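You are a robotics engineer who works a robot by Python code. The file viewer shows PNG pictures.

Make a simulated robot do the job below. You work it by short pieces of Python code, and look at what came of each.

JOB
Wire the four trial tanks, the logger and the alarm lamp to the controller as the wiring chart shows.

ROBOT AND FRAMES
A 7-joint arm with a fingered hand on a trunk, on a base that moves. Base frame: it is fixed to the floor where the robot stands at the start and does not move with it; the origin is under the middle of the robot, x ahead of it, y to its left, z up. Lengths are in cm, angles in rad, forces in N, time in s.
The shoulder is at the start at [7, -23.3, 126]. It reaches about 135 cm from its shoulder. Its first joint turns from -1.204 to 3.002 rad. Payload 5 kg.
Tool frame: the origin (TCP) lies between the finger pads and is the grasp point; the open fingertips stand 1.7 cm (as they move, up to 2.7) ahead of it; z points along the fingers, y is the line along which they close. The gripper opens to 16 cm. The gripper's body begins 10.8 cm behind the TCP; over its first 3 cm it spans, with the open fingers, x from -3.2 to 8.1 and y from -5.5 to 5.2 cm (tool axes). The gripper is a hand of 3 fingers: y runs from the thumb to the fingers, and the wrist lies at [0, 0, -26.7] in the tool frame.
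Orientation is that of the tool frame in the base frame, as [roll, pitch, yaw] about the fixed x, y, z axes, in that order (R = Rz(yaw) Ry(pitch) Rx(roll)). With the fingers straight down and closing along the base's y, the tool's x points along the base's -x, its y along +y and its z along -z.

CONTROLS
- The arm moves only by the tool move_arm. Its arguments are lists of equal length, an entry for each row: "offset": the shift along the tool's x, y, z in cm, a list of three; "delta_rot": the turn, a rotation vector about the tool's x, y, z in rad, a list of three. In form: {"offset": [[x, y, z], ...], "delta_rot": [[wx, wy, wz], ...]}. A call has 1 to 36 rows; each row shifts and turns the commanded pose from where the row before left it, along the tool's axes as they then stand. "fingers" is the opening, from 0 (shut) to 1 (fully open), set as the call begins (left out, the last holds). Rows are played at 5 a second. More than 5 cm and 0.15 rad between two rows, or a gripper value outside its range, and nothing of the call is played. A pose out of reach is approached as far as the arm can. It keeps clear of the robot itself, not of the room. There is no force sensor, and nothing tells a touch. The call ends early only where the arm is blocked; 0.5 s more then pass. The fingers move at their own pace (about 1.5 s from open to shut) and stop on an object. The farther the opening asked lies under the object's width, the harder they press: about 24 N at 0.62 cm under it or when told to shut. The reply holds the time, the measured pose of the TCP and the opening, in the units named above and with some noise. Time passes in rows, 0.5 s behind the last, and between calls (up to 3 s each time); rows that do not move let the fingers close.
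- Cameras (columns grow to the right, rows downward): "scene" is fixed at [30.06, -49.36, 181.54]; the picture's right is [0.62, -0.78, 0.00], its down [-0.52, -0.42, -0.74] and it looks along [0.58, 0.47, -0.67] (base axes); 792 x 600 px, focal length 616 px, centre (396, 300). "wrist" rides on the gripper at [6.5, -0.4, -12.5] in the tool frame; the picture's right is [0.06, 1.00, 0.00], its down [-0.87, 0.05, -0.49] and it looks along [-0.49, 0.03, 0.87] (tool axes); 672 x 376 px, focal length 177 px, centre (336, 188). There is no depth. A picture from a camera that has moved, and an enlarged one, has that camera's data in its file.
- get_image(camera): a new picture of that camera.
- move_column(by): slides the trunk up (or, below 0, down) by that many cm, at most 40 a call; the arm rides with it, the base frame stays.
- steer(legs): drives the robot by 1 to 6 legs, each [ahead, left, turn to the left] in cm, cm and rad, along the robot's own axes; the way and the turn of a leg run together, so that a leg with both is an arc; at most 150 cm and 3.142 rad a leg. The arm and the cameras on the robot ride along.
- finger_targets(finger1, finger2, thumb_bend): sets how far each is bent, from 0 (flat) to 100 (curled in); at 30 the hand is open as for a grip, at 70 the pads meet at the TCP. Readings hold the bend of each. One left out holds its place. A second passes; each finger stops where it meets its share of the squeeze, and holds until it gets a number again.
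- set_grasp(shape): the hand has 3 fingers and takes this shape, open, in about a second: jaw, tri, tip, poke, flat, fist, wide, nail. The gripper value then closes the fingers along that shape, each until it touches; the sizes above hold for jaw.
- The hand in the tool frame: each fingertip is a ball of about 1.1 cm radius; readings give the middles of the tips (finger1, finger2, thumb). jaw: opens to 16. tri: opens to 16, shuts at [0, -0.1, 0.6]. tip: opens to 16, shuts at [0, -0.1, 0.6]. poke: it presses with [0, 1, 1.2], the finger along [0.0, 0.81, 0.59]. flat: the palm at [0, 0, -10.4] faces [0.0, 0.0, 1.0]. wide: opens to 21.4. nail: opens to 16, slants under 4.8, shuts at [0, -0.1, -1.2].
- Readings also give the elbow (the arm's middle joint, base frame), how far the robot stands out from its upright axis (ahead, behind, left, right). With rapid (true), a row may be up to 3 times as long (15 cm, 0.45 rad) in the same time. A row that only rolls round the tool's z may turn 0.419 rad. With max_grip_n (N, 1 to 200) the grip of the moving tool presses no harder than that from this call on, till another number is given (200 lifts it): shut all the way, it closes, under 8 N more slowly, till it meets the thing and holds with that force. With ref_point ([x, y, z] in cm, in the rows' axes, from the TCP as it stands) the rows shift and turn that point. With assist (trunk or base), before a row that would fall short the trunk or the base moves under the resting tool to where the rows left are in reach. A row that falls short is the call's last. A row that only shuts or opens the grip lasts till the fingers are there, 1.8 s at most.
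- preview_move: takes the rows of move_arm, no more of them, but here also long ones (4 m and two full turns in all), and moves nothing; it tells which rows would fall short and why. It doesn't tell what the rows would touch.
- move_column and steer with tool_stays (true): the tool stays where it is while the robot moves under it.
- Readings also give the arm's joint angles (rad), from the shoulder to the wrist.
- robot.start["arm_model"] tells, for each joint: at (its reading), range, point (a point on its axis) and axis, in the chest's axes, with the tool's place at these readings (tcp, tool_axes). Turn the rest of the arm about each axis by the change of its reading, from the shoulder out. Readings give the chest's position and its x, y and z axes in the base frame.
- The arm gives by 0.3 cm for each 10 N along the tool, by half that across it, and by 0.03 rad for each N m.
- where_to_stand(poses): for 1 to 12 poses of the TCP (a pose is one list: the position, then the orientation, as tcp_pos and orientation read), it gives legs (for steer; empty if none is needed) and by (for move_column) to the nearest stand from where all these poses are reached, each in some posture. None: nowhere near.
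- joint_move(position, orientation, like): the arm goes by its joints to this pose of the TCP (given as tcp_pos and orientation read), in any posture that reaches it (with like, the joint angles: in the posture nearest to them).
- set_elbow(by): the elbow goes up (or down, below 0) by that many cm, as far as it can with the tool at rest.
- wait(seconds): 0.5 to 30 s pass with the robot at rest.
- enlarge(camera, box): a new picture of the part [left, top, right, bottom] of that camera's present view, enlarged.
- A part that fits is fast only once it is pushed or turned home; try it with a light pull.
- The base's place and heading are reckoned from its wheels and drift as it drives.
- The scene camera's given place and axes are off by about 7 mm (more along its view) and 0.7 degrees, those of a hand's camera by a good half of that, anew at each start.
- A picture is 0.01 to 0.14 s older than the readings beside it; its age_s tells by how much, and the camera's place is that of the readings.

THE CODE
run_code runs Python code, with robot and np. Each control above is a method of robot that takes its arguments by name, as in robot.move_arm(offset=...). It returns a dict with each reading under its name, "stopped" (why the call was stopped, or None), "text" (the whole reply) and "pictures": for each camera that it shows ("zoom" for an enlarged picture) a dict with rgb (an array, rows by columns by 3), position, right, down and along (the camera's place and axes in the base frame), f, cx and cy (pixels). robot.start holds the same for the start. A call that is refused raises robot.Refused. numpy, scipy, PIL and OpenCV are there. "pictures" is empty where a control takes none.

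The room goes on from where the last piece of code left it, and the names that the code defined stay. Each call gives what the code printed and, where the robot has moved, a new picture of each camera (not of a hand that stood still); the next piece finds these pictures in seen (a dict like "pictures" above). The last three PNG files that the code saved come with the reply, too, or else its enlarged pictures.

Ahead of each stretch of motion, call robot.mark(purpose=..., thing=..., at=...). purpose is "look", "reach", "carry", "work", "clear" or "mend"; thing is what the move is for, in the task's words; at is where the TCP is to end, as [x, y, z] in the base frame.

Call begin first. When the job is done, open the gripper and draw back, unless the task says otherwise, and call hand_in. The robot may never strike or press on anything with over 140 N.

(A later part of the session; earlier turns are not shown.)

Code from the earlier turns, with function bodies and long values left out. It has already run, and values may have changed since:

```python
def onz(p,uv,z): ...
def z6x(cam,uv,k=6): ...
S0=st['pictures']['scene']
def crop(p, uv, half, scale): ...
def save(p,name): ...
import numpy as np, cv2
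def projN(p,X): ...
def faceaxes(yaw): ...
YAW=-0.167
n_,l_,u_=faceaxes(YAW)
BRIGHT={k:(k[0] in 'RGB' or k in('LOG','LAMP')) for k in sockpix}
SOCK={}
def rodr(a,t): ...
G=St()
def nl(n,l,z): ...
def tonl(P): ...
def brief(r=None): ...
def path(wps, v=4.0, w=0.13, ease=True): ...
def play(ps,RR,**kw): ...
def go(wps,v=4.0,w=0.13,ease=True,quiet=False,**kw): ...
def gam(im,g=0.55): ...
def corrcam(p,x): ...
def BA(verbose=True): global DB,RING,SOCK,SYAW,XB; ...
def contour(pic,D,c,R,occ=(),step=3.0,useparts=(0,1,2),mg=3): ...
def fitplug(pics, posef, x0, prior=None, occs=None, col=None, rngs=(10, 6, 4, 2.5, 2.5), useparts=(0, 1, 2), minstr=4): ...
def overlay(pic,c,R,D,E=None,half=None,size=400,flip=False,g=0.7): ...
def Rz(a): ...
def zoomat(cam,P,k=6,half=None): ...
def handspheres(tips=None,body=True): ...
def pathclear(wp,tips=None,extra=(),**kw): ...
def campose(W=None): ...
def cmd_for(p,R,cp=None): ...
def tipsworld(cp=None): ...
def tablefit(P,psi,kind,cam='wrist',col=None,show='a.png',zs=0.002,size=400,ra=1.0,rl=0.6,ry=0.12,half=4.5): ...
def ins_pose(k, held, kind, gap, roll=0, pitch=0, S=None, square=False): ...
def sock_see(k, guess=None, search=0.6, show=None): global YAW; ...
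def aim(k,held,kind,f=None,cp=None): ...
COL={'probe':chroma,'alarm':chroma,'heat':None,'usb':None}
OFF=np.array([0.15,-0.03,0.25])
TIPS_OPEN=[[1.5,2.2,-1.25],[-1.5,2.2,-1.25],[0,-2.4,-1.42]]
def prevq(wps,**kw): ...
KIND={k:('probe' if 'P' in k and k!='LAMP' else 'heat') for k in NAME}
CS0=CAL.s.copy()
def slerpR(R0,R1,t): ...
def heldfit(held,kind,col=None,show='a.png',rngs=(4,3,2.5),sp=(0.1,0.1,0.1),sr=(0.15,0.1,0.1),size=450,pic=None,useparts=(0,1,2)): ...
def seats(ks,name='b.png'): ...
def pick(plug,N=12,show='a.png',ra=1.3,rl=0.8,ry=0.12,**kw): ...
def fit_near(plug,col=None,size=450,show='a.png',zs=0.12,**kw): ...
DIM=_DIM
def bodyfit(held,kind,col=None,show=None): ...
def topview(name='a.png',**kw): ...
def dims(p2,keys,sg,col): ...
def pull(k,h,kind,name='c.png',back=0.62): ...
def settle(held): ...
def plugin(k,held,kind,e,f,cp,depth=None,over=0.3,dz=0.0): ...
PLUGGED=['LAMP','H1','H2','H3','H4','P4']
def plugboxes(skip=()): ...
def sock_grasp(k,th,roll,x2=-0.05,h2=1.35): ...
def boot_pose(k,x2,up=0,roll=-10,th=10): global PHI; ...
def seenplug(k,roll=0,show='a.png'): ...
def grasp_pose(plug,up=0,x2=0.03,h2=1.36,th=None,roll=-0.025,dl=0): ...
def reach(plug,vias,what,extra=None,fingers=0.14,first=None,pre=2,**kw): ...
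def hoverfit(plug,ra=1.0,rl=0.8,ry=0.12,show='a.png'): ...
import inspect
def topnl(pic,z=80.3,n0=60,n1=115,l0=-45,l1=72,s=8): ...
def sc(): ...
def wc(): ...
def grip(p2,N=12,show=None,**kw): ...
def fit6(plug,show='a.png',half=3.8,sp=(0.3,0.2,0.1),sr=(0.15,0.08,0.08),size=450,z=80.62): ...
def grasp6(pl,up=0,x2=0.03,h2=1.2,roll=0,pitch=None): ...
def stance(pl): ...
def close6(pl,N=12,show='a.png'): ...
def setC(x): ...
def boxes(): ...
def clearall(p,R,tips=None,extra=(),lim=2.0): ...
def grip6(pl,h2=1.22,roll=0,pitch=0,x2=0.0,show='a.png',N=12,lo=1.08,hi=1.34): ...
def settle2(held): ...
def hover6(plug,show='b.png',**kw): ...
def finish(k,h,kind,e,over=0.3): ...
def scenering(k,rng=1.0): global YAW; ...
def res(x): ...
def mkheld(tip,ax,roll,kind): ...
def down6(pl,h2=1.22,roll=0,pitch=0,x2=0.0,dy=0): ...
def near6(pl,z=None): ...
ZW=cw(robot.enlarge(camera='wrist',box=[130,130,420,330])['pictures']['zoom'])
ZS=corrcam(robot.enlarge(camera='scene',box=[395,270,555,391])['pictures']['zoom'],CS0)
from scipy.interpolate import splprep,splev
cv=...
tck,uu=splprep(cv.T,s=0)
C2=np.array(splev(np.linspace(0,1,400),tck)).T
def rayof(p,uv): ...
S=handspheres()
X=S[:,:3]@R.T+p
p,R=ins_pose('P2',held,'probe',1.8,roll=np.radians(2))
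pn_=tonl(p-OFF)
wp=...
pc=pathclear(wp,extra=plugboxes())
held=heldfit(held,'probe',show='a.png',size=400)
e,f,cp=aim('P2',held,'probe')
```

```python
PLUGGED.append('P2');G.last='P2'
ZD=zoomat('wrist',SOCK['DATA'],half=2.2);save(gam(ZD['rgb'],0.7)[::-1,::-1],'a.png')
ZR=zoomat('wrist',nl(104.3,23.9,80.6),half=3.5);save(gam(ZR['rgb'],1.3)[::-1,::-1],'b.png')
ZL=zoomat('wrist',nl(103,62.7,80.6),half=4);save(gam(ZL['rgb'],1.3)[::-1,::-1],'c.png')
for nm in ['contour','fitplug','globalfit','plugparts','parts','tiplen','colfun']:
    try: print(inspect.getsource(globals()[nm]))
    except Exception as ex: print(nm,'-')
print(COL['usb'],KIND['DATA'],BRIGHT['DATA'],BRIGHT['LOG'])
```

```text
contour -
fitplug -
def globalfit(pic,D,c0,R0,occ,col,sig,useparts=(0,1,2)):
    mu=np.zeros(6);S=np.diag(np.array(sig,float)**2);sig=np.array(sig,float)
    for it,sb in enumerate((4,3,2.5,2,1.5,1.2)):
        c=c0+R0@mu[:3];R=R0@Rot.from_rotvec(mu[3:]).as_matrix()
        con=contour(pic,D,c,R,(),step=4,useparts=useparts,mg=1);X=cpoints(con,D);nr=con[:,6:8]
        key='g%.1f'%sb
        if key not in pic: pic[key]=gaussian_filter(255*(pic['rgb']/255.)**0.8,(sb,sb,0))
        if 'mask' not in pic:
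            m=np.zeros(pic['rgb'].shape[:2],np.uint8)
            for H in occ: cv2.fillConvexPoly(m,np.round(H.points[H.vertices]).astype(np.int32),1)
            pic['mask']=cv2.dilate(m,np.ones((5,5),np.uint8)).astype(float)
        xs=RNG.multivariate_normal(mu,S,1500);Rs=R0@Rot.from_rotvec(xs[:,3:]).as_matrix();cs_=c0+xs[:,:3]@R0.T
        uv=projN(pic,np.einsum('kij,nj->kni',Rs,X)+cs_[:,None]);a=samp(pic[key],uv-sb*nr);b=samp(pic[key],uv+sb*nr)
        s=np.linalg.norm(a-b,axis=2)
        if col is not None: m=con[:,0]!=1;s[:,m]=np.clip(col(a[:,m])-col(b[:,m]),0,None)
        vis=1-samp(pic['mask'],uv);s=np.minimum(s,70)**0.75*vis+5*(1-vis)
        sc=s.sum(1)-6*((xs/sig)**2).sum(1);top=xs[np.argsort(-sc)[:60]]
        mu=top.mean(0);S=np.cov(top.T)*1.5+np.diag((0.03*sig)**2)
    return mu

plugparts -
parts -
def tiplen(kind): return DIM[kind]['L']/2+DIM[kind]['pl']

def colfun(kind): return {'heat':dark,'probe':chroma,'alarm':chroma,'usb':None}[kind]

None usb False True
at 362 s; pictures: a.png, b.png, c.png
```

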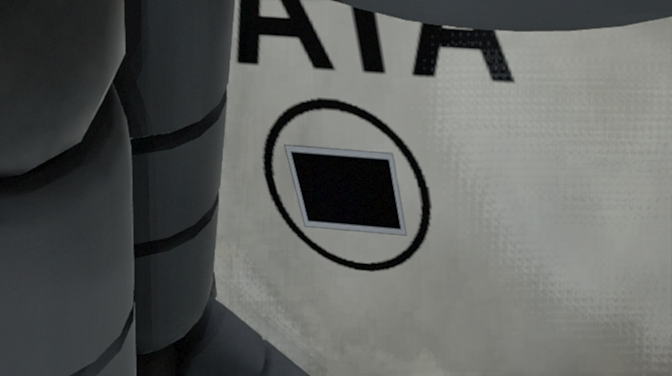

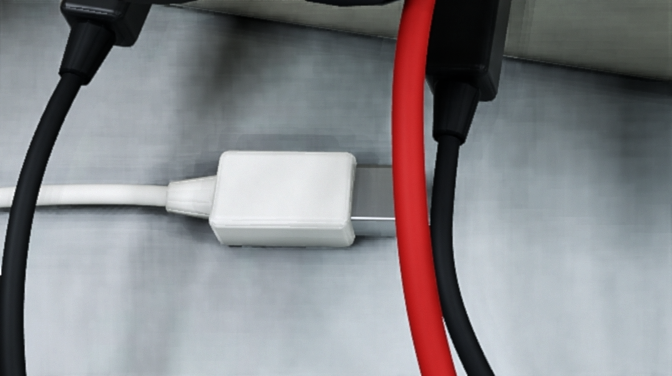

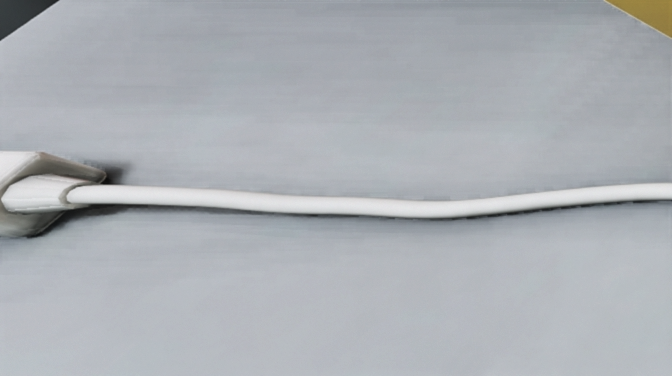

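```python
def onface(pic,uv,k):
    n,l,u=faceaxes(SYAW[k]);o,d=rayof(pic,uv);P=o+d*((SOCK[k]-o)@n)/(d@n);return np.array([(P-SOCK[k])@l,(P-SOCK[k])@u])
for c in [(286,145),(393,153),(406,235),(304,226),(291,153),(388,160),(400,229),(308,220)]: print(onface(ZD,(672-c[0],376-c[1]),'DATA'),end=' ')
print()
D0=dict(DIM['usb']);D0.update(W=1.6,H=1.3,pl=1.5,pw=0.6,ph=0.45)
def pf(x,i):
    D=dict(D0,W=x[3],H=x[4],L=x[5]);return np.r_[x[:2],79.97+x[4]/2],Rz(x[2]),D
c=onz(ZR,(672-285,376-196),80.65)
x,info=fitplug([ZR],pf,np.r_[c[:2],YAW-np.pi/2,1.6,1.3,2.8],prior=lambda x:[0],col=None,rngs=(12,8,5,3,2.5),useparts=(0,2))
print(x.round(3),info['n'],info['rms'],info['sd'].round(2),tonl(pf(x,0)[0]))
save(overlay(ZR,*pf(x,0),E=info['E'][0],size=700,flip=True),'a.png')
save(gam(zoomat('scene',pf(x,0)[0],half=3)['rgb'],1.2),'b.png')
```

```text
[0.54 0.49] [-0.85  0.5 ] [-0.84 -0.55] [ 0.57 -0.55] [0.5 0.4] [-0.77  0.41] [-0.77 -0.47] [ 0.5  -0.46] 
[106.73   7.24  -1.71   1.6    1.22   2.79] 135 0.2678828849631423 [0.01 0.01 0.   0.02 0.05 0.01] [104.04  24.88  80.58]
at 362 s; pictures: a.png, b.png
```

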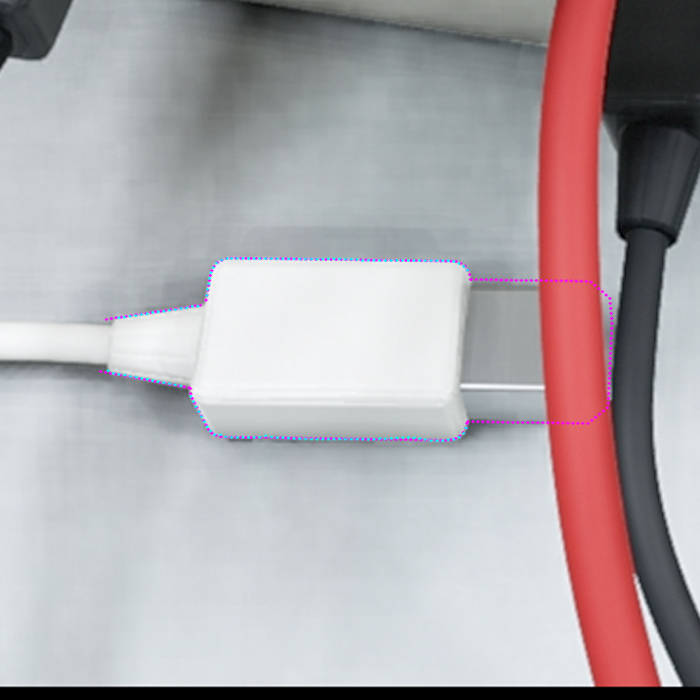

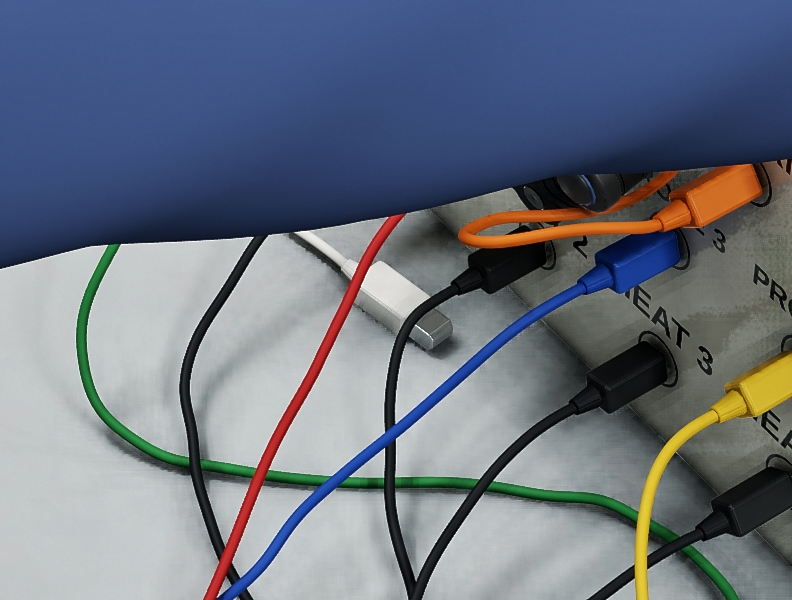

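```python
DIM['usb'].update(W=1.6,H=1.25,pl=1.55,pw=0.56,ph=0.39,ch=0.17)
Z0=corrcam(S0,CS0)
P=onz(Z0,(309.5,277.5),80.6);print(tonl(P))
a=S0['rgb'][255:300,285:345];im=cv2.resize(a,None,fx=12,fy=12,interpolation=cv2.INTER_CUBIC)
for u,v in contour(Z0,DIM['usb'],P,Rz(YAW+np.pi/2),step=0.5,mg=0)[:,4:6]: cv2.circle(im,(int((u-285)*12),int((v-255)*12)),1,(255,0,255),-1)
save(im,'a.png')
Wn=wc();print(tonl(onz(Wn,(668,134),80.6)))
wl=dict(c=P,psi=YAW+np.pi/2,kind='usb')
for dy in (0,1,1.5,2,2.3):
  for ro in (0,-0.08):
    p,R=grasp_pose(dict(wl,c=P-dy*n_),roll=ro);print(dy,ro,clearall(p,R,TIPS_OPEN))
print(tonl(SOCK['RP']),tonl(SOCK['RH']))
```

```text
[103.07  63.81  80.6 ]
[102.7   61.81  80.6 ]
0 0 {'R': (-1.58, [0.0, -6.4, -5.0]), 'Rcyl': (0.68, [0.0, -5.8, -6.5])}
0 -0.08 {'R': (-1.58, [0.0, -6.4, -5.0]), 'Rcyl': (0.9, [0.0, -5.8, -6.5])}
1 0 {'R': (-1.06, [0.0, -6.4, -5.0]), 'Rcyl': (1.6, [0.0, -5.8, -6.5])}
1 -0.08 {'R': (-0.75, [0.0, -6.4, -5.0]), 'Rcyl': (1.73, [0.0, -6.4, -5.0])}
1.5 0 {'R': (-0.56, [0.0, -6.4, -5.0])}
1.5 -0.08 {'R': (-0.25, [0.0, -6.4, -5.0])}
2 0 {'R': (-0.06, [0.0, -6.4, -5.0])}
2 -0.08 {'R': (0.25, [0.0, -6.4, -5.0])}
2.3 0 {'R': (0.24, [0.0, -6.4, -5.0])}
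2.3 -0.08 {'R': (0.55, [0.0, -6.4, -5.0])}
[109.02  63.7   84.01] [108.96  56.7   84.01]
at 362 s; pictures: a.png
```

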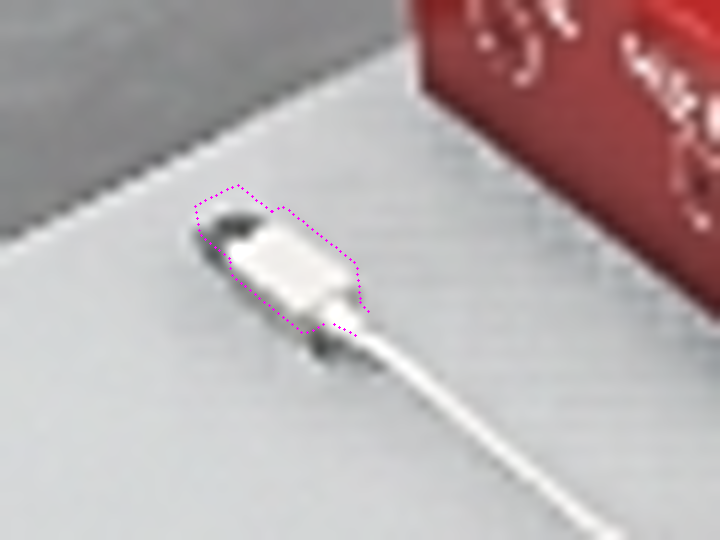

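```python
wl=dict(c=nl(102.8,63.3,80.6),psi=YAW+np.pi/2,kind='usb')
st=dict(wl,c=wl['c']+nl(-2.75,0.6,0))
reach(st,[(98.5,27,96.5,0.12),(95,50,92,0.75)],'white lead, left plug',fingers=0.15,first=[(G.p+nl(-1.0,0.5,2.8),G.R,1.3)],roll=-0.04)
ZH=zoomat('wrist',wl['c'],half=4);save(gam(ZH['rgb'],1.2)[::-1,::-1],'a.png');seats(['P2'],'c.png')
save(gam(robot.enlarge(camera='scene',box=[395,270,555,391])['pictures']['zoom']['rgb'],0.7),'b.png')
```

```text
path (0.61, 'C', [-1.5, 2.2, -1.2]) grasp (1.12, 'R', [0.0, -6.4, -5.0])
t 367.5 stop None tcp [109.05  45.3   83.41] nl [100.    62.8   83.41] err [ 0.08 -0.07  0.16] rerr [-0.001, -0.001, 0.005] w 2.15 bend [69.0, 70.0, 54.0] 
  tips [[1.5, 2.33, -1.22], [-1.48, 2.18, -1.18], [0.0, -2.37, -1.31]] q [1.459, 0.063, -2.025, 1.208, -0.922, 0.044, -0.358] elb [86.89, 6.32, 138.49]
P2 gap 0.02 roll -0.43 pitch -0.008 yaw 0.018 n 62 rms 0.27
at 367 s; pictures: scene, wrist, a.png, c.png, b.png
```

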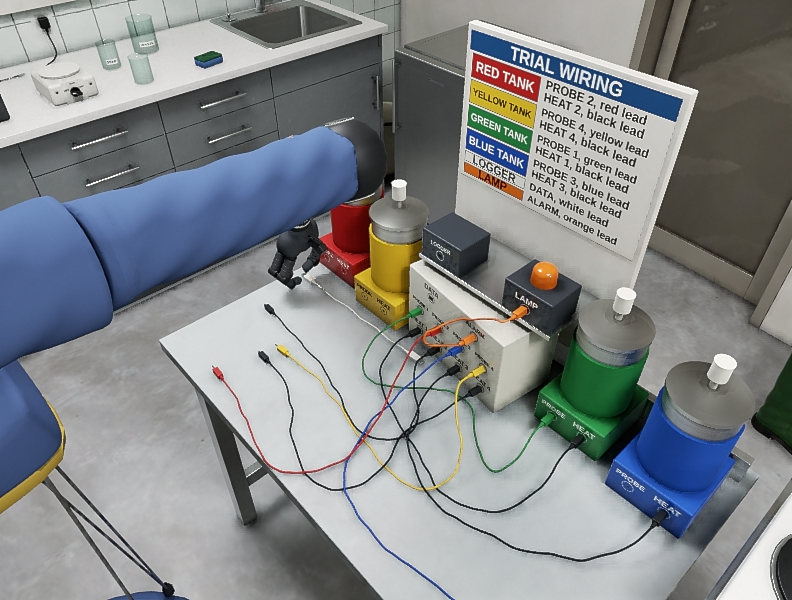

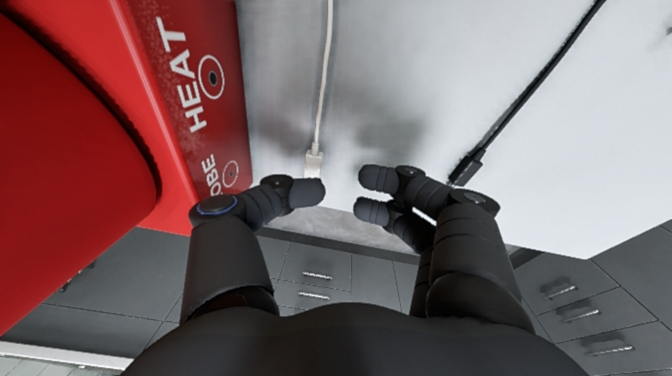

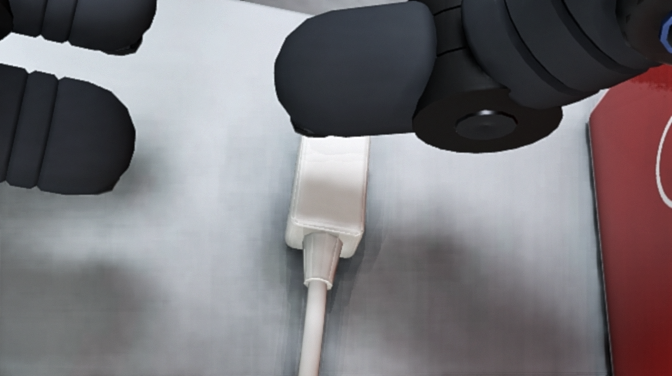

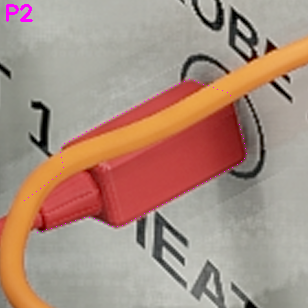

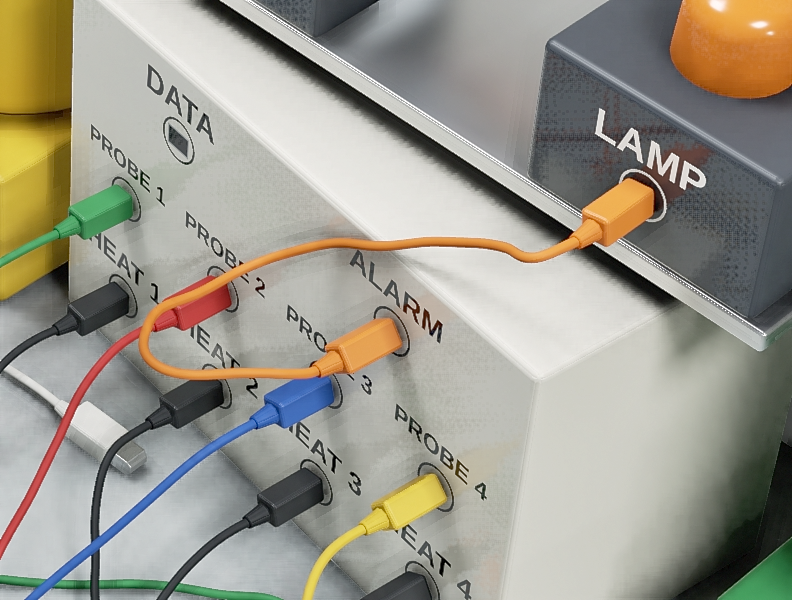

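```python
ws=tablefit(nl(102.8,63.2,80.6),YAW+np.pi/2,'usb',cam='scene',col=None,show='b.png',half=4.5)
w2=tablefit(ws['c'],ws['psi'],'usb',cam='wrist',col=None,show='a.png',zs=0.05,half=4)
print((tipsworld()-w2['c'])@Rz(w2['psi']))
f=sock_see('RH');print(tonl(f['C']),tonl(SOCK['RH']))
print(clearall(*campose(),lim=3))
```

```text
plug [111.912, 44.141, 1.412, 80.61] nl [103.02  62.13  80.61] n 46 rms 0.52 sdz 0.00
plug [111.705, 45.352, 1.445, 80.536] nl [102.61  63.29  80.54] n 98 rms 0.51 sdz 0.04
[[-2.28  4.99  3.67]
 [ 0.66  5.16  4.13]
 [-0.36  0.49  4.32]]
[108.9   56.64  83.93] [108.96  56.7   84.01]
{'R': (1.38, [0.0, -6.4, -5.0])}
at 367 s; pictures: b.png, a.png
```

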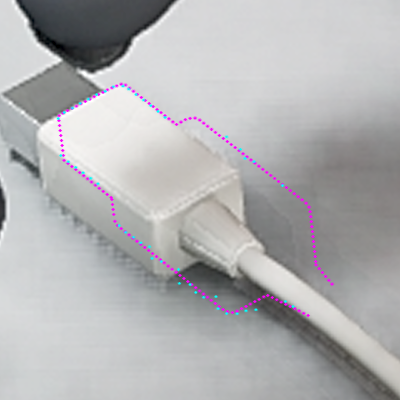

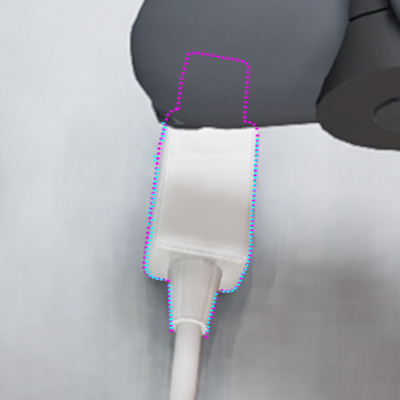

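```python
Rp=Rz(w2['psi']);X,Y=Rp[:,0],Rp[:,1];p0=G.p+0.1*X-0.45*Y-(4.32-1.5)*u_
wp=[(p0+1.0*u_,G.R,1.1),(p0,G.R,0.6),(p0+3.4*Y,G.R,0.8),(p0+3.4*Y+1.2*u_-0.1*X,G.R,0.8),(p0+1.0*Y+1.3*u_-0.8*X,G.R,1.0)]
print(pathclear(wp),prevq(wp))
robot.mark(purpose='work',thing='white lead: slide its plug away from the red tank',at=list(p0+3.4*Y))
go(wp)
save(gam(zoomat('wrist',w2['c']+3*Y,half=4.5)['rgb'],1.1)[::-1,::-1],'a.png')
```

```text
(0.84, 'R', [0.0, -6.4, -5.0]) True
t 371.1 stop None tcp [108.41  44.59  81.96] nl [99.49 61.99 81.96] err [ 0.08 -0.15  0.23] rerr [-0.0, 0.001, 0.001] w 2.37 bend [69.0, 70.0, 55.0] 
  tips [[1.5, 2.33, -1.22], [-1.48, 2.18, -1.18], [0.0, -2.37, -1.31]] q [1.447, 0.073, -2.032, 1.22, -0.908, 0.031, -0.358] elb [86.72, 5.94, 137.59]
at 371 s; pictures: scene, wrist, a.png
```

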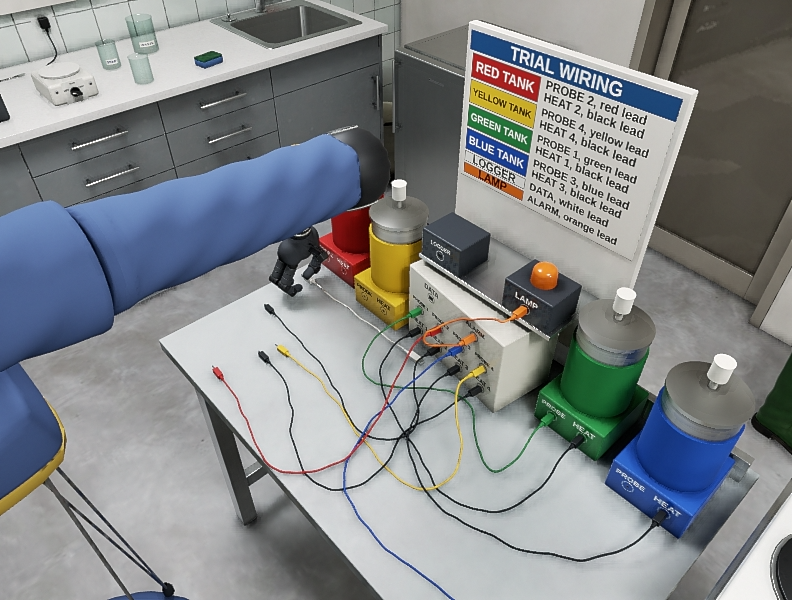

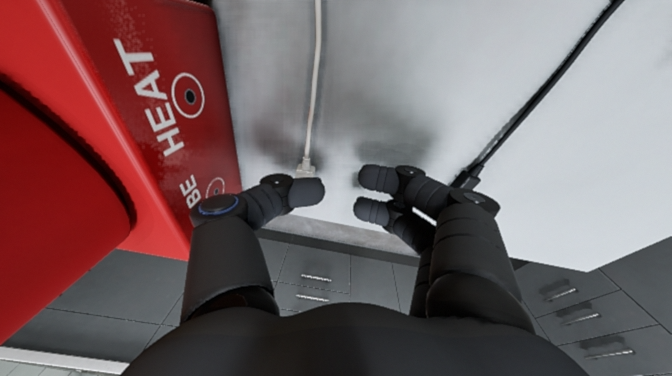

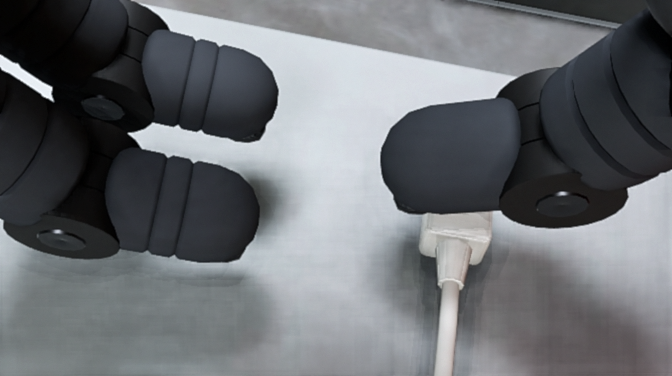

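```python
w3=tablefit(w2['c'],w2['psi'],'usb',cam='wrist',col=None,show='a.png',zs=0.05,half=4,ra=0.5,rl=0.6)
print((tipsworld()-w3['c'])@Rz(w3['psi']))
zz=zoomat('scene',w2['c'],half=4);im=gam(zz['rgb'],0.9).copy()
for u,v in contour(zz,DIM['usb'],w3['c'],Rz(w3['psi']),step=4,mg=0)[:,4:6]: cv2.circle(im,(int(u),int(v)),0,(255,0,255),-1)
save(im,'b.png')
```

```text
plug [111.859, 45.486, 1.425, 80.571] nl [102.74  63.45  80.57] n 56 rms 0.38 sdz 0.04
[[-3.22  5.43  2.23]
 [-0.28  5.66  2.7 ]
 [-1.22  0.97  2.87]]
at 371 s; pictures: a.png, b.png
```

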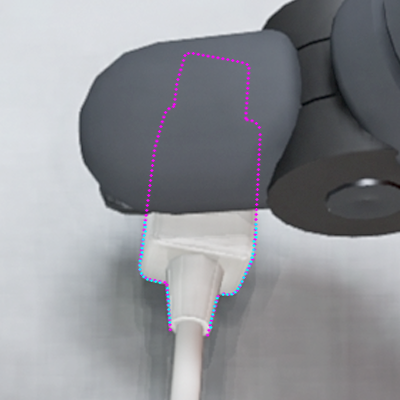

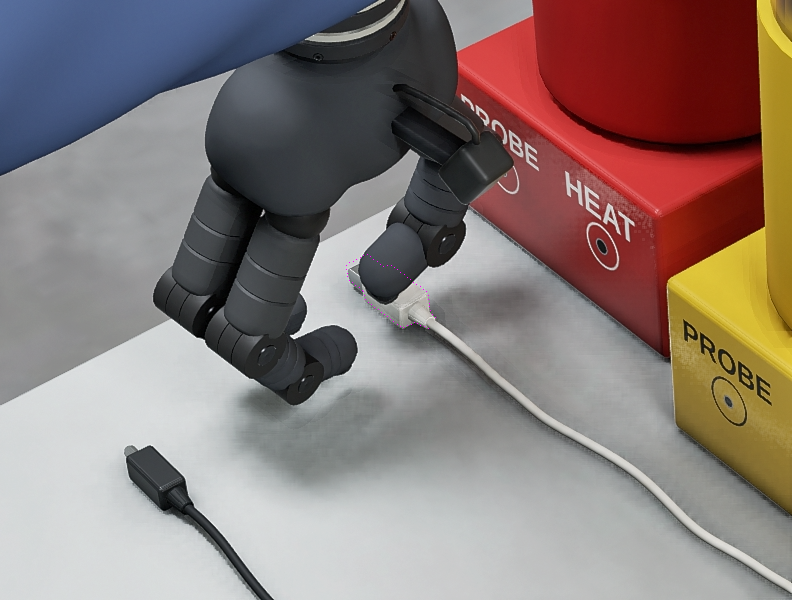

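```python
Rp=Rz(w3['psi']);X,Y=Rp[:,0],Rp[:,1]
R1=rodr(X,0.05)@G.R
tgt=G.p+1.9*u_+0.6*X-0.35*Y
robot.mark(purpose='mend',thing='white lead: set the thumb behind its plug',at=list(tgt))
ps,RR=path([(tgt,R1)],v=0.8,w=0.03);play(ps+[ps[-1]]*2,RR+[RR[-1]]*2,fingers=0.47);brief()
print((tipsworld()-w3['c'])@Rp,clearall(*campose(),lim=3))
save(gam(zoomat('scene',w2['c']+3*u_,half=6)['rgb'],0.8),'b.png')
```

```text
t 372.6 stop None tcp [108.8   45.25  83.83] nl [99.76 62.71 83.83] err [ 0.03 -0.04  0.2 ] rerr [0.003, -0.002, 0.001] w 7.5 bend [51.0, 51.0, 51.0] 
  tips [[1.5, 4.77, 0.53], [-1.52, 4.88, 0.59], [0.01, -5.0, 0.5]] q [1.459, 0.063, -2.012, 1.185, -0.942, 0.105, -0.37] elb [86.97, 6.4, 138.28]
[[-2.53  7.54  2.43]
 [ 0.42  8.    2.9 ]
 [ 0.06 -1.99  2.87]] {'R': (0.82, [0.0, -6.8, -4.8]), 'Rcyl': (2.7, [0.0, -6.8, -4.8])}
at 373 s; pictures: scene, wrist, b.png
```

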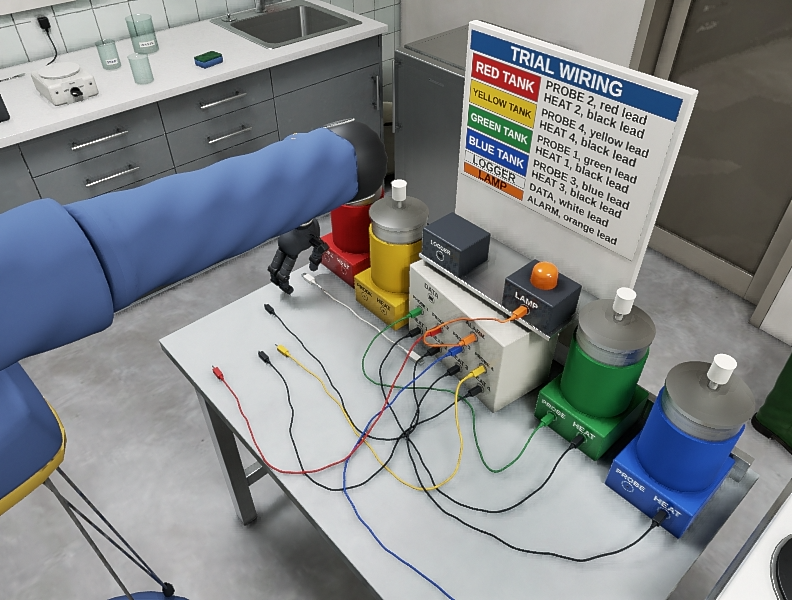

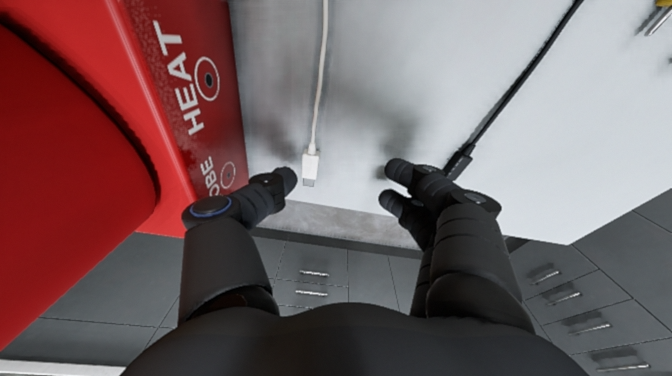

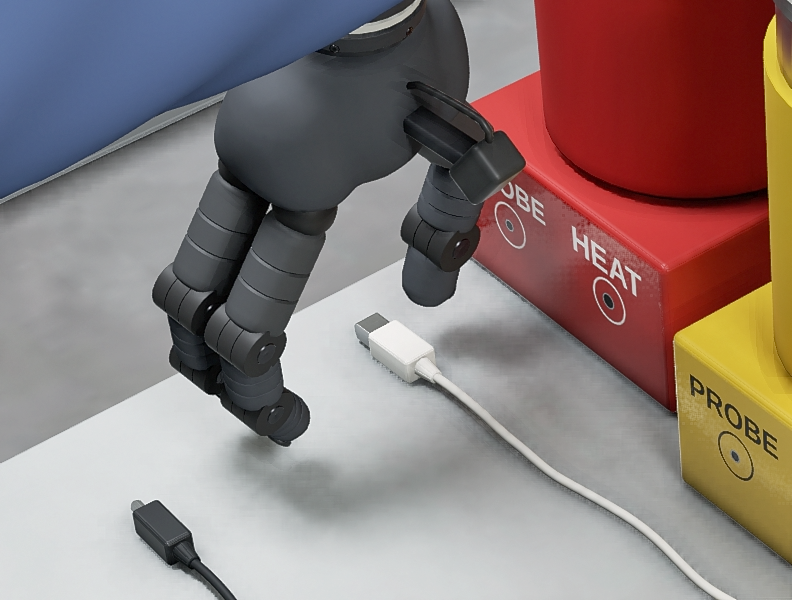

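```python
ZH=zoomat('wrist',w3['c']+0.7*X,half=3.2);ZS=zoomat('scene',w3['c'],half=3)
D0=dict(DIM['usb'])
def pf(x,i):
    D=dict(D0,W=x[4],pl=x[5],pw=x[6],ph=x[7],ch=x[8],H=x[9]);c=np.r_[x[:2],x[3]]
    return (c if i==0 else c+np.r_[x[10:12],0]),Rz(x[2]),D
x0=np.r_[w3['c'][:2],w3['psi'],80.57,1.6,1.55,0.56,0.39,0.17,1.25,0.25,0.1]
uvs=projN(ZS,w3['c']);
x,info=fitplug([ZH],pf,x0,prior=lambda x:[(x[3]-80.57)/0.03,(x[7]-0.39)/0.02,(x[8]-0.17)/0.05,(x[9]-1.25)/0.03,x[10],x[11]],col=None,rngs=(10,6,4,3,2.5))
print(x.round(3).tolist(),info['n'],info['rms'],info['sd'].round(2))
save(overlay(ZH,*pf(x,0),E=info['E'][0],size=700,flip=True),'a.png');save(gam(ZH['rgb'],1.0)[::-1,::-1],'c.png');save(gam(crop(ZS,uvs,110,3.2)['rgb'],1.0),'b.png')
```

```text
[111.826, 45.439, 1.429, 80.586, 1.567, -1.708, 0.568, 0.39, 0.17, 1.301, 0.0, 0.0] 174 0.4506129608377341 [0.01 0.02 0.   0.03 0.01 0.   0.   0.02 0.05 0.01 1.   1.  ]
at 373 s; pictures: a.png, c.png, b.png
```

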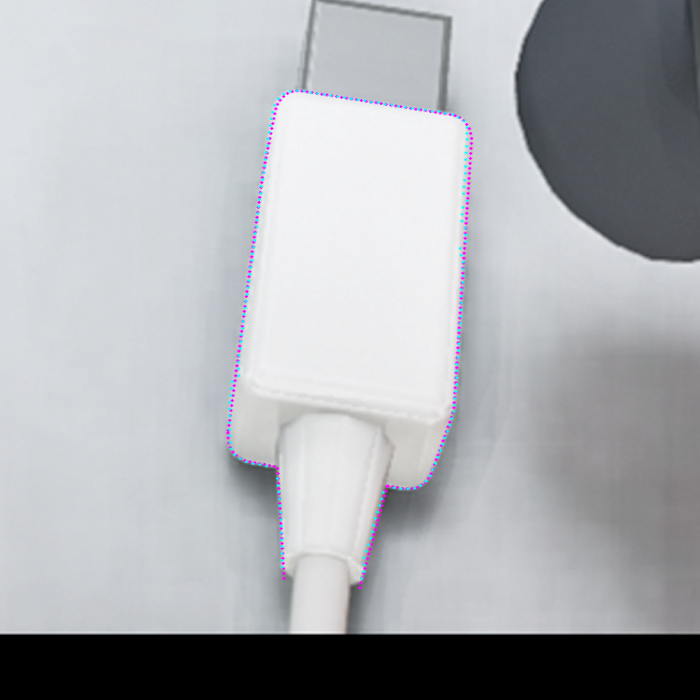

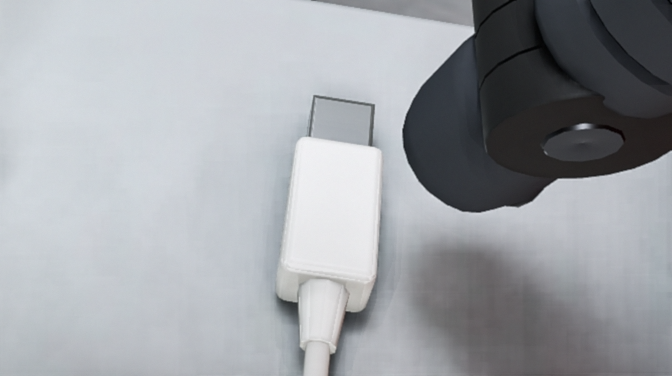

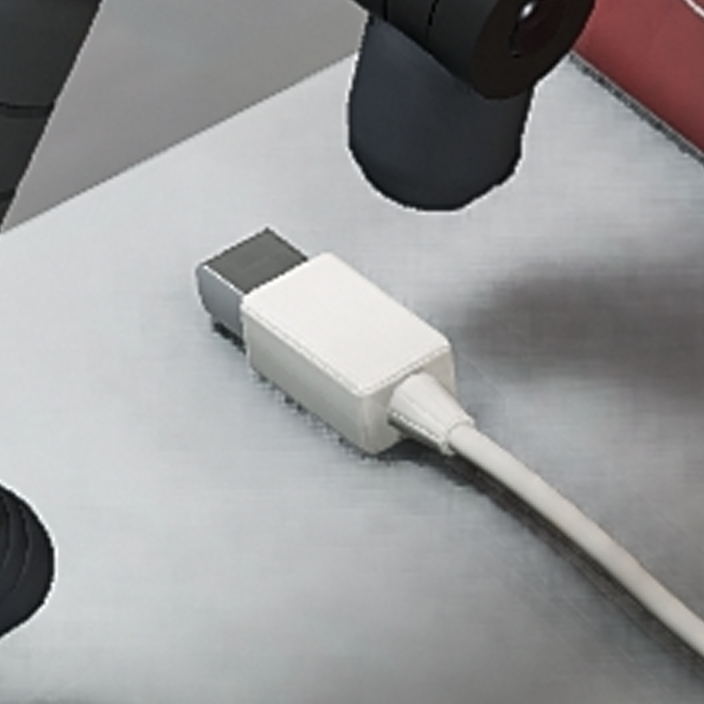

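```python
c=np.r_[x[:2],x[3]];Rp=Rz(x[2]);w3=dict(w3,c=c,psi=x[2]);X,Y=Rp[:,0],Rp[:,1]
for uv in [(313.5,95),(376,104)]: print((onz(ZH,(672-uv[0],376-uv[1]),c[2]+0.39)-c)@Rp)
D0=dict(DIM['usb'],W=1.57,H=1.28,pw=0.59,ph=0.39,ch=0.2,pl=1.45)
ZS2=corrcam(z6x('scene',projN(Z0,nl(104.04,24.3,80.6))),CS0)
def pf(x,i): return np.r_[x[:2],80.61],Rz(x[2]),dict(D0,pl=x[3],ph=x[4],ch=x[5])
x2,info=fitplug([ZS2],pf,np.r_[nl(104.2,24.9,0)[:2],-1.71,1.45,0.39,0.2],prior=lambda x:[(x[3]-1.45)/0.3,(x[4]-0.39)/0.05,(x[5]-0.2)/0.05],col=None,rngs=(6,4,3,2.5))
print(x2.round(3).tolist(),info['n'],info['rms'],info['sd'].round(2))
q=crop(ZS2,projN(ZS2,pf(x2,0)[0]),70,5);im=q['rgb'].copy();save(im,'b.png')
for u,v in contour(q,pf(x2,0)[2],*pf(x2,0)[:2],step=6,mg=0)[:,4:6]: cv2.circle(im,(int(u),int(v)),1,(255,0,255),-1)
save(im,'a.png')
```

```text
[2.51 0.6  0.39]
[ 2.52 -0.59  0.39]
[106.642, 7.217, -1.691, 1.554, 0.323, 0.209] 79 0.5745909504216561 [0.01 0.04 0.01 0.05 0.02 0.05]
at 373 s; pictures: b.png, a.png
```

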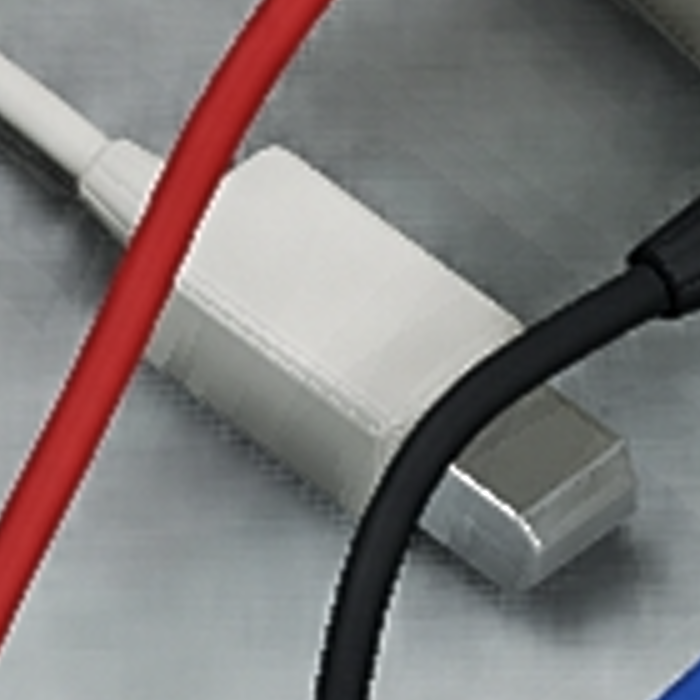

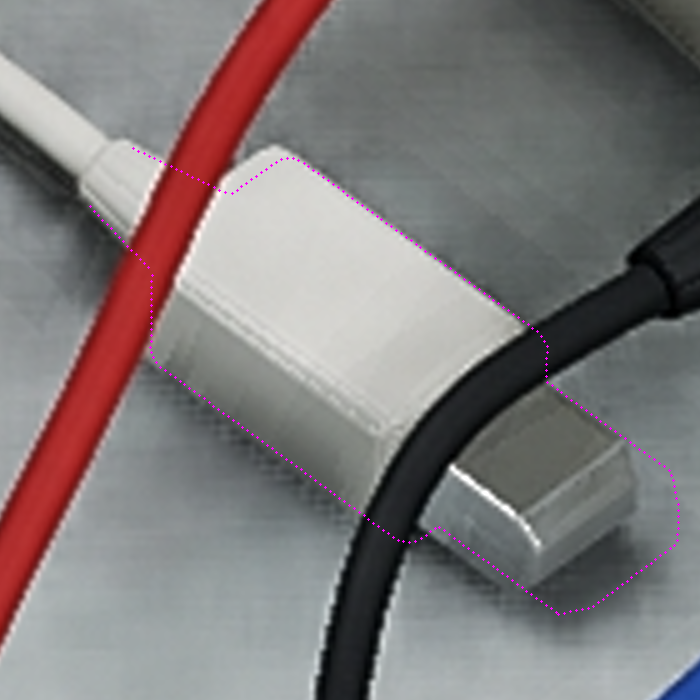

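```python
DIM['usb'].update(W=1.57,H=1.28,pw=0.595,ph=0.39,ch=0.2,pl=1.32)
w3=fit6(w3,half=3.5,z=80.58,sp=(0.1,0.1,0.05),sr=(0.03,0.02,0.03),show='b.png');Tt=(tipsworld()-w3['c'])@Rp;print(Tt)
d=(-0.45-Tt[2][0])*X+(-2.15-Tt[2][1])*Y+(1.12-Tt[2][2])*u_;p0=G.p+d
wp=[(p0+0.9*u_,G.R,0.8),(p0,G.R,0.6),(p0+3.35*Y,G.R,0.8),(p0+2.6*Y+1.7*u_,G.R,0.9)]
pc=pathclear(wp);print(pc,prevq(wp));assert pc[0]>0.4
robot.mark(purpose='work',thing='white lead: rake its plug away from the red tank',at=list(p0+3.35*Y))
go(wp)
save(gam(zoomat('wrist',w3['c']+3*Y,half=4.5)['rgb'],1.1)[::-1,::-1],'a.png')
```

```text
held shift [-0.02, 0.0, -0.0] rot [-0.021, 0.039, -0.001] n 169 rms 0.44 tip [-2.25 -3.25  3.89] axis [-0.97, -0.113, 0.214] f2,th [[0.39, 7.91, 3.08], [0.0, -2.08, 2.82]]
world nl [102.71  63.38  80.58] roll -0.021 pitch(nose down) 0.039 psi 1.428
[[-2.44  7.52  2.42]
 [ 0.51  7.97  2.89]
 [ 0.11 -2.02  2.87]]
(0.7, 'R', [0.0, -6.8, -4.8]) True
t 375.5 stop None tcp [106.18  45.18  83.66] nl [97.19 62.2  83.66] err [-0.07  0.1   0.08] rerr [0.003, 0.003, 0.003] w 7.57 bend [51.0, 51.0, 51.0] 
  tips [[1.5, 4.9, 0.57], [-1.52, 4.88, 0.59], [0.01, -5.0, 0.5]] q [1.459, 0.084, -2.012, 1.257, -0.937, 0.068, -0.333] elb [86.71, 5.51, 138.53]
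at 375 s; pictures: scene, wrist, b.png, a.png
```

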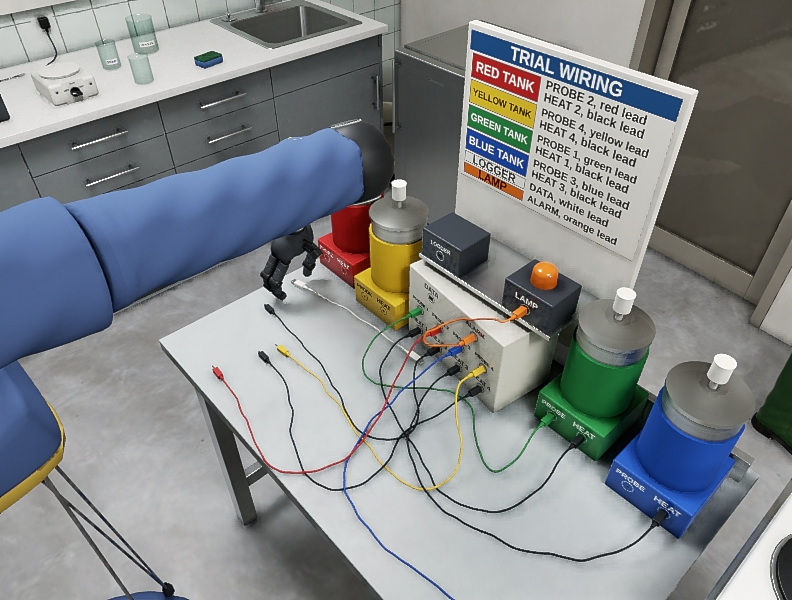

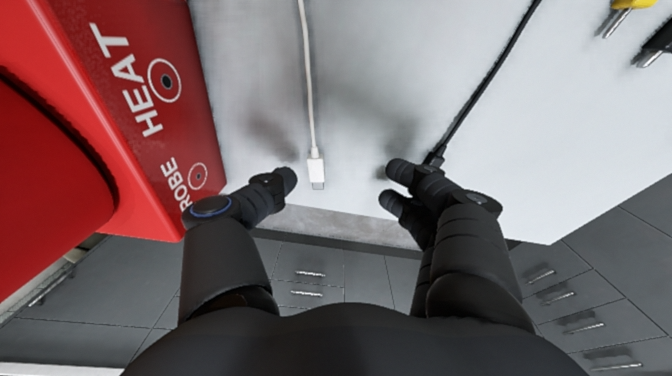

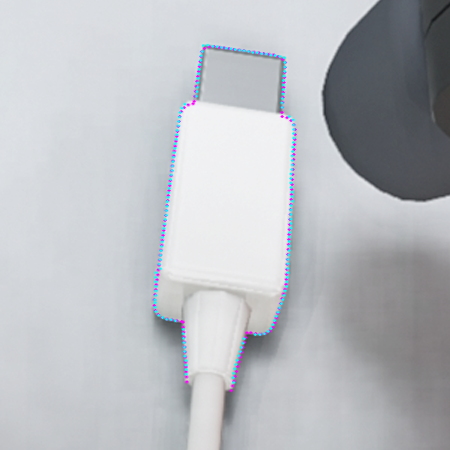

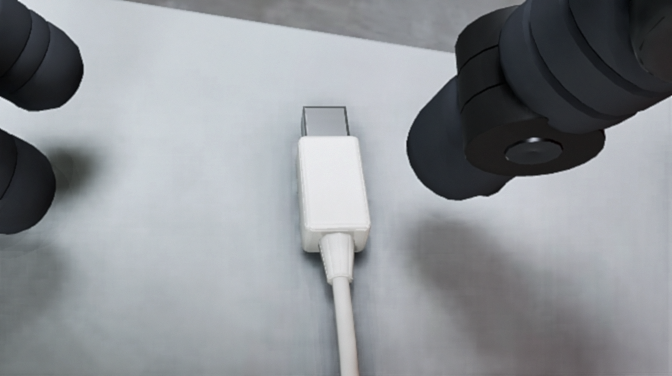

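```python
w4=tablefit(w3['c']+2.8*Y,w3['psi']+0.2,'usb',cam='wrist',col=None,show=None,zs=0.05,half=4,ra=0.7,rl=0.9,ry=0.15)
ZH2=zoomat('wrist',w4['c']+0.5*X,half=3.0);D0=dict(DIM['usb'])
def pf(x,i): return np.r_[x[:2],x[3]],Rz(x[2]),dict(D0,pl=x[4],W=x[5],pw=x[6],H=x[7])
x,info=fitplug([ZH2],pf,np.r_[w4['c'][:2],w4['psi'],w4['c'][2],1.3,1.57,0.595,1.28],prior=lambda x:[(x[3]-80.56)/0.05,(x[4]-1.3)/0.2,(x[7]-1.28)/0.05],col=None,rngs=(4,3,2.5))
print(x.round(3).tolist(),info['n'],info['rms'],info['sd'].round(3))
save(overlay(ZH2,*pf(x,0),E=info['E'][0],size=600,flip=True),'a.png')
print(clearall(*grasp_pose(w4),TIPS_OPEN,lim=3))
```

```text
plug [108.736, 45.72, 1.626, 80.497] nl [99.62 63.16 80.5 ] n 150 rms 0.46 sdz 0.03
[108.719, 45.689, 1.626, 80.572, 1.262, 1.575, 0.595, 1.297] 200 0.42044171015944015 [0.01 0.03 0.   0.04 0.02 0.01 0.   0.03]
{'R': (1.32, [0.0, -6.4, -5.0])}
at 375 s; pictures: a.png
```

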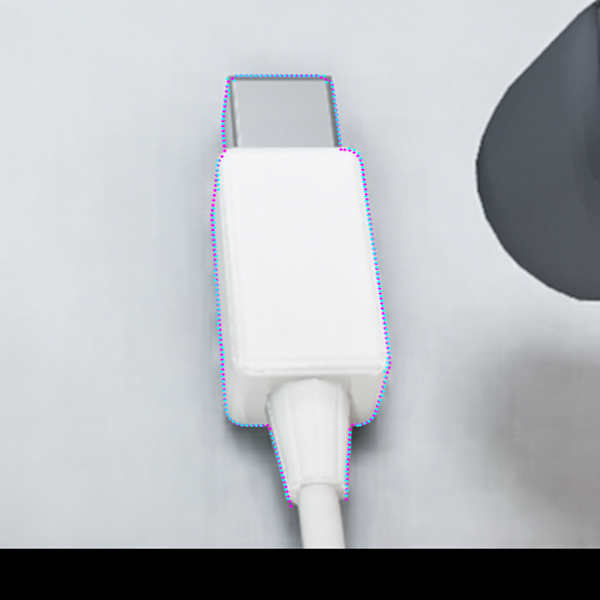

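```python
DIM['usb'].update(pl=1.265,W=1.575)
w5=fit6(dict(w4,c=np.r_[x[:2],x[3]],psi=x[2]),half=3.5,z=80.56,sp=(0.1,0.1,0.05),sr=(0.02,0.02,0.03),show=None)
p,R=grasp6(w5,h2=1.2,pitch=0,x2=-0.05);T=cmd_for(p,R)
wp=[(G.p+0.3*u_+0.25*(T[0]-G.p)*[1,1,0],slerpR(G.R,T[1],0.3),0.3),(T[0]+2.0*u_,T[1],0.9),(T[0]+0.9*u_,T[1],0.9),(T[0],T[1],0.6)]
print(pathclear(wp,TIPS_OPEN),prevq(wp))
robot.mark(purpose='reach',thing='white lead, left plug',at=list(p))
go(wp,w=0.07,fingers=0.16)
w6=near6(w5)
```

```text
held shift [-0.0, -0.0, 0.0] rot [-0.017, 0.004, -0.001] n 170 rms 0.39 tip [-2.6  -2.11  3.85] axis [-0.981, 0.083, 0.178] f2,th [[1.6, 7.09, 3.06], [-0.73, -2.63, 2.81]]
world nl [99.62 63.13 80.56] roll -0.017 pitch(nose down) 0.004 psi 1.625
(1.4, 'R', [0.0, -6.4, -5.0]) True
t 377.8 stop None tcp [108.73  44.4   80.23] nl [99.84 61.86 80.23] err [ 0.08 -0.06  0.16] rerr [0.002, 0.001, -0.001] w 2.47 bend [69.0, 69.0, 54.0] 
  tips [[1.5, 2.4, -1.17], [-1.54, 2.3, -1.23], [0.01, -2.48, -1.44]] q [1.438, 0.038, -2.084, 1.129, -0.885, 0.159, -0.593] elb [86.34, 7.67, 137.31]
z 80.58 rms 0.35 n 168 stance [[-3.05, 2.27, 0.43], [-0.08, 2.57, 1.05], [-1.01, -2.37, 1.04]]
z 80.60 rms 0.33 n 168 stance [[-3.04, 2.28, 0.39], [-0.07, 2.58, 1.02], [-1.01, -2.37, 1.03]]
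z 80.60 rms 0.33 n 163 stance [[-3.03, 2.28, 0.4], [-0.07, 2.57, 1.02], [-1.0, -2.37, 1.03]]
held shift [0.0, 0.0, -0.0] rot [-0.001, -0.001, -0.0] n 165 rms 0.33 tip [-3.68 -0.59  0.26] axis [-0.974, -0.129, 0.185] f2,th [[-0.07, 2.57, 1.02], [-1.01, -2.37, 1.03]]
world nl [99.54 62.85 80.6 ] roll -0.012 pitch(nose down) 0.013 psi 1.630
stance [[-3.04, 2.28, 0.4], [-0.07, 2.57, 1.02], [-1.01, -2.37, 1.03]]
at 378 s; pictures: scene, wrist, b.png
```

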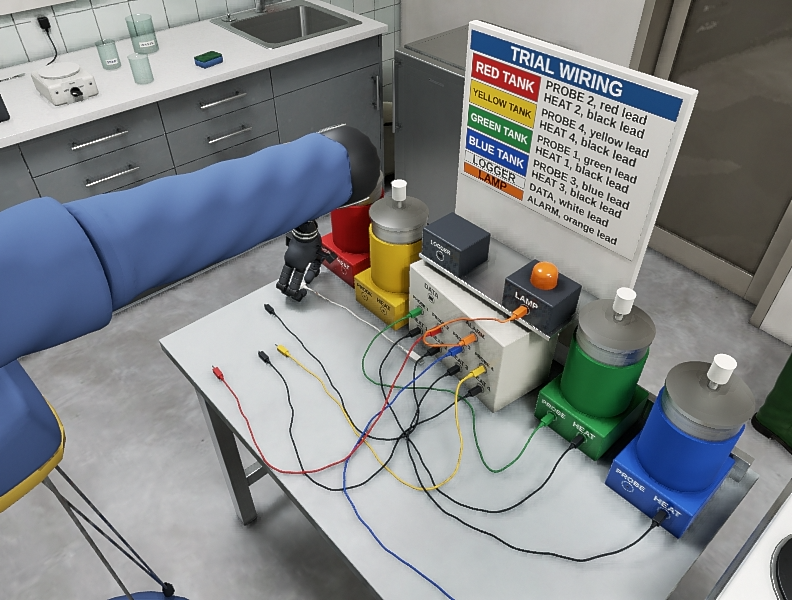

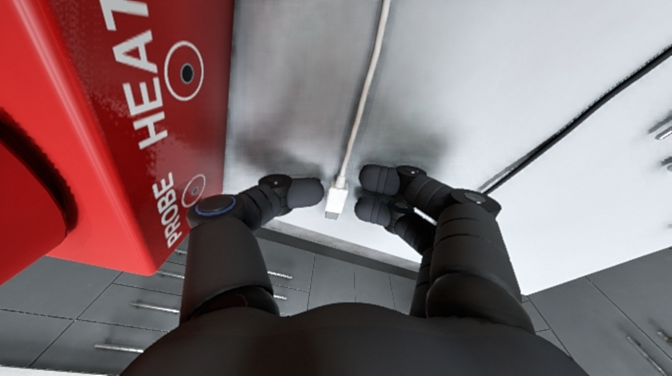

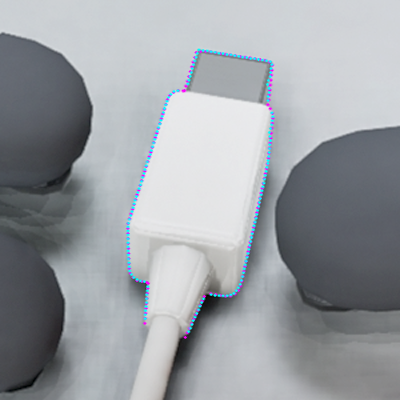

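```python
go([(G.p+0.16*u_,G.R,0.4)],quiet=True);w7=near6(w6)
assert 1.08<G.S[1][2]<1.35
held=close6(w7)
# follow-the-leader plan for the far plug
def tract(pathL,R0=(104.04,24.88),Lc=38.6):
    R=np.array(R0,float);out=[]
    for a,b in zip(pathL[:-1],pathL[1:]):
        for t in np.linspace(0,1,50):
            P=np.array(a)*(1-t)+np.array(b)*t;hl=np.sqrt(Lc**2-(P[2]-80.6)**2)-0.5;d=P[:2]-R
            if np.linalg.norm(d)>hl: R=P[:2]-d/np.linalg.norm(d)*hl
        out.append((b,R.round(1).tolist(),round(np.degrees(np.arctan2(-d[0],d[1])))))
    return out
for o in tract([(99.6,63,80.6),(96,64,85),(87,66,87),(77,70,87),(69,73,87)]): print(o)
```

```text
z 80.76 rms 0.34 n 168 stance [[-3.05, 2.29, 0.52], [-0.09, 2.62, 1.14], [-0.98, -2.33, 1.14]]
z 80.77 rms 0.33 n 165 stance [[-3.05, 2.3, 0.49], [-0.09, 2.62, 1.12], [-0.97, -2.33, 1.12]]
z 80.78 rms 0.33 n 164 stance [[-3.03, 2.3, 0.48], [-0.07, 2.63, 1.11], [-0.96, -2.33, 1.12]]
held shift [-0.0, -0.0, 0.01] rot [0.001, 0.003, 0.0] n 164 rms 0.32 tip [-3.63 -0.66  0.35] axis [-0.972, -0.138, 0.19] f2,th [[-0.08, 2.63, 1.1], [-0.96, -2.32, 1.11]]
world nl [99.5  62.79 80.79] roll -0.009 pitch(nose down) 0.017 psi 1.628
stance [[-3.03, 2.3, 0.46], [-0.08, 2.63, 1.1], [-0.96, -2.32, 1.11]]
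t 379.7 bend [75.0, 73.0, 57.0] tips [[1.45, 0.88, -1.09], [-1.54, 1.52, -1.2], [0.03, -1.97, -1.28]] w 0.73
held shift [-0.0, 0.16, 0.04] rot [0.004, -0.009, 0.123] n 126 rms 0.46 tip [-3.69 -0.17  0.29] axis [-0.983, -0.016, 0.18] f2,th [[0.26, 1.68, 1.04], [-1.25, -1.84, 0.92]]
((96, 64, 85), [103.7, 26.9], 12)
((87, 66, 87), [102.2, 31.6], 24)
((77, 70, 87), [98.1, 38.9], 34)
((69, 73, 87), [93.6, 44.6], 41)
at 380 s; pictures: scene, wrist, b.png, a.png
```

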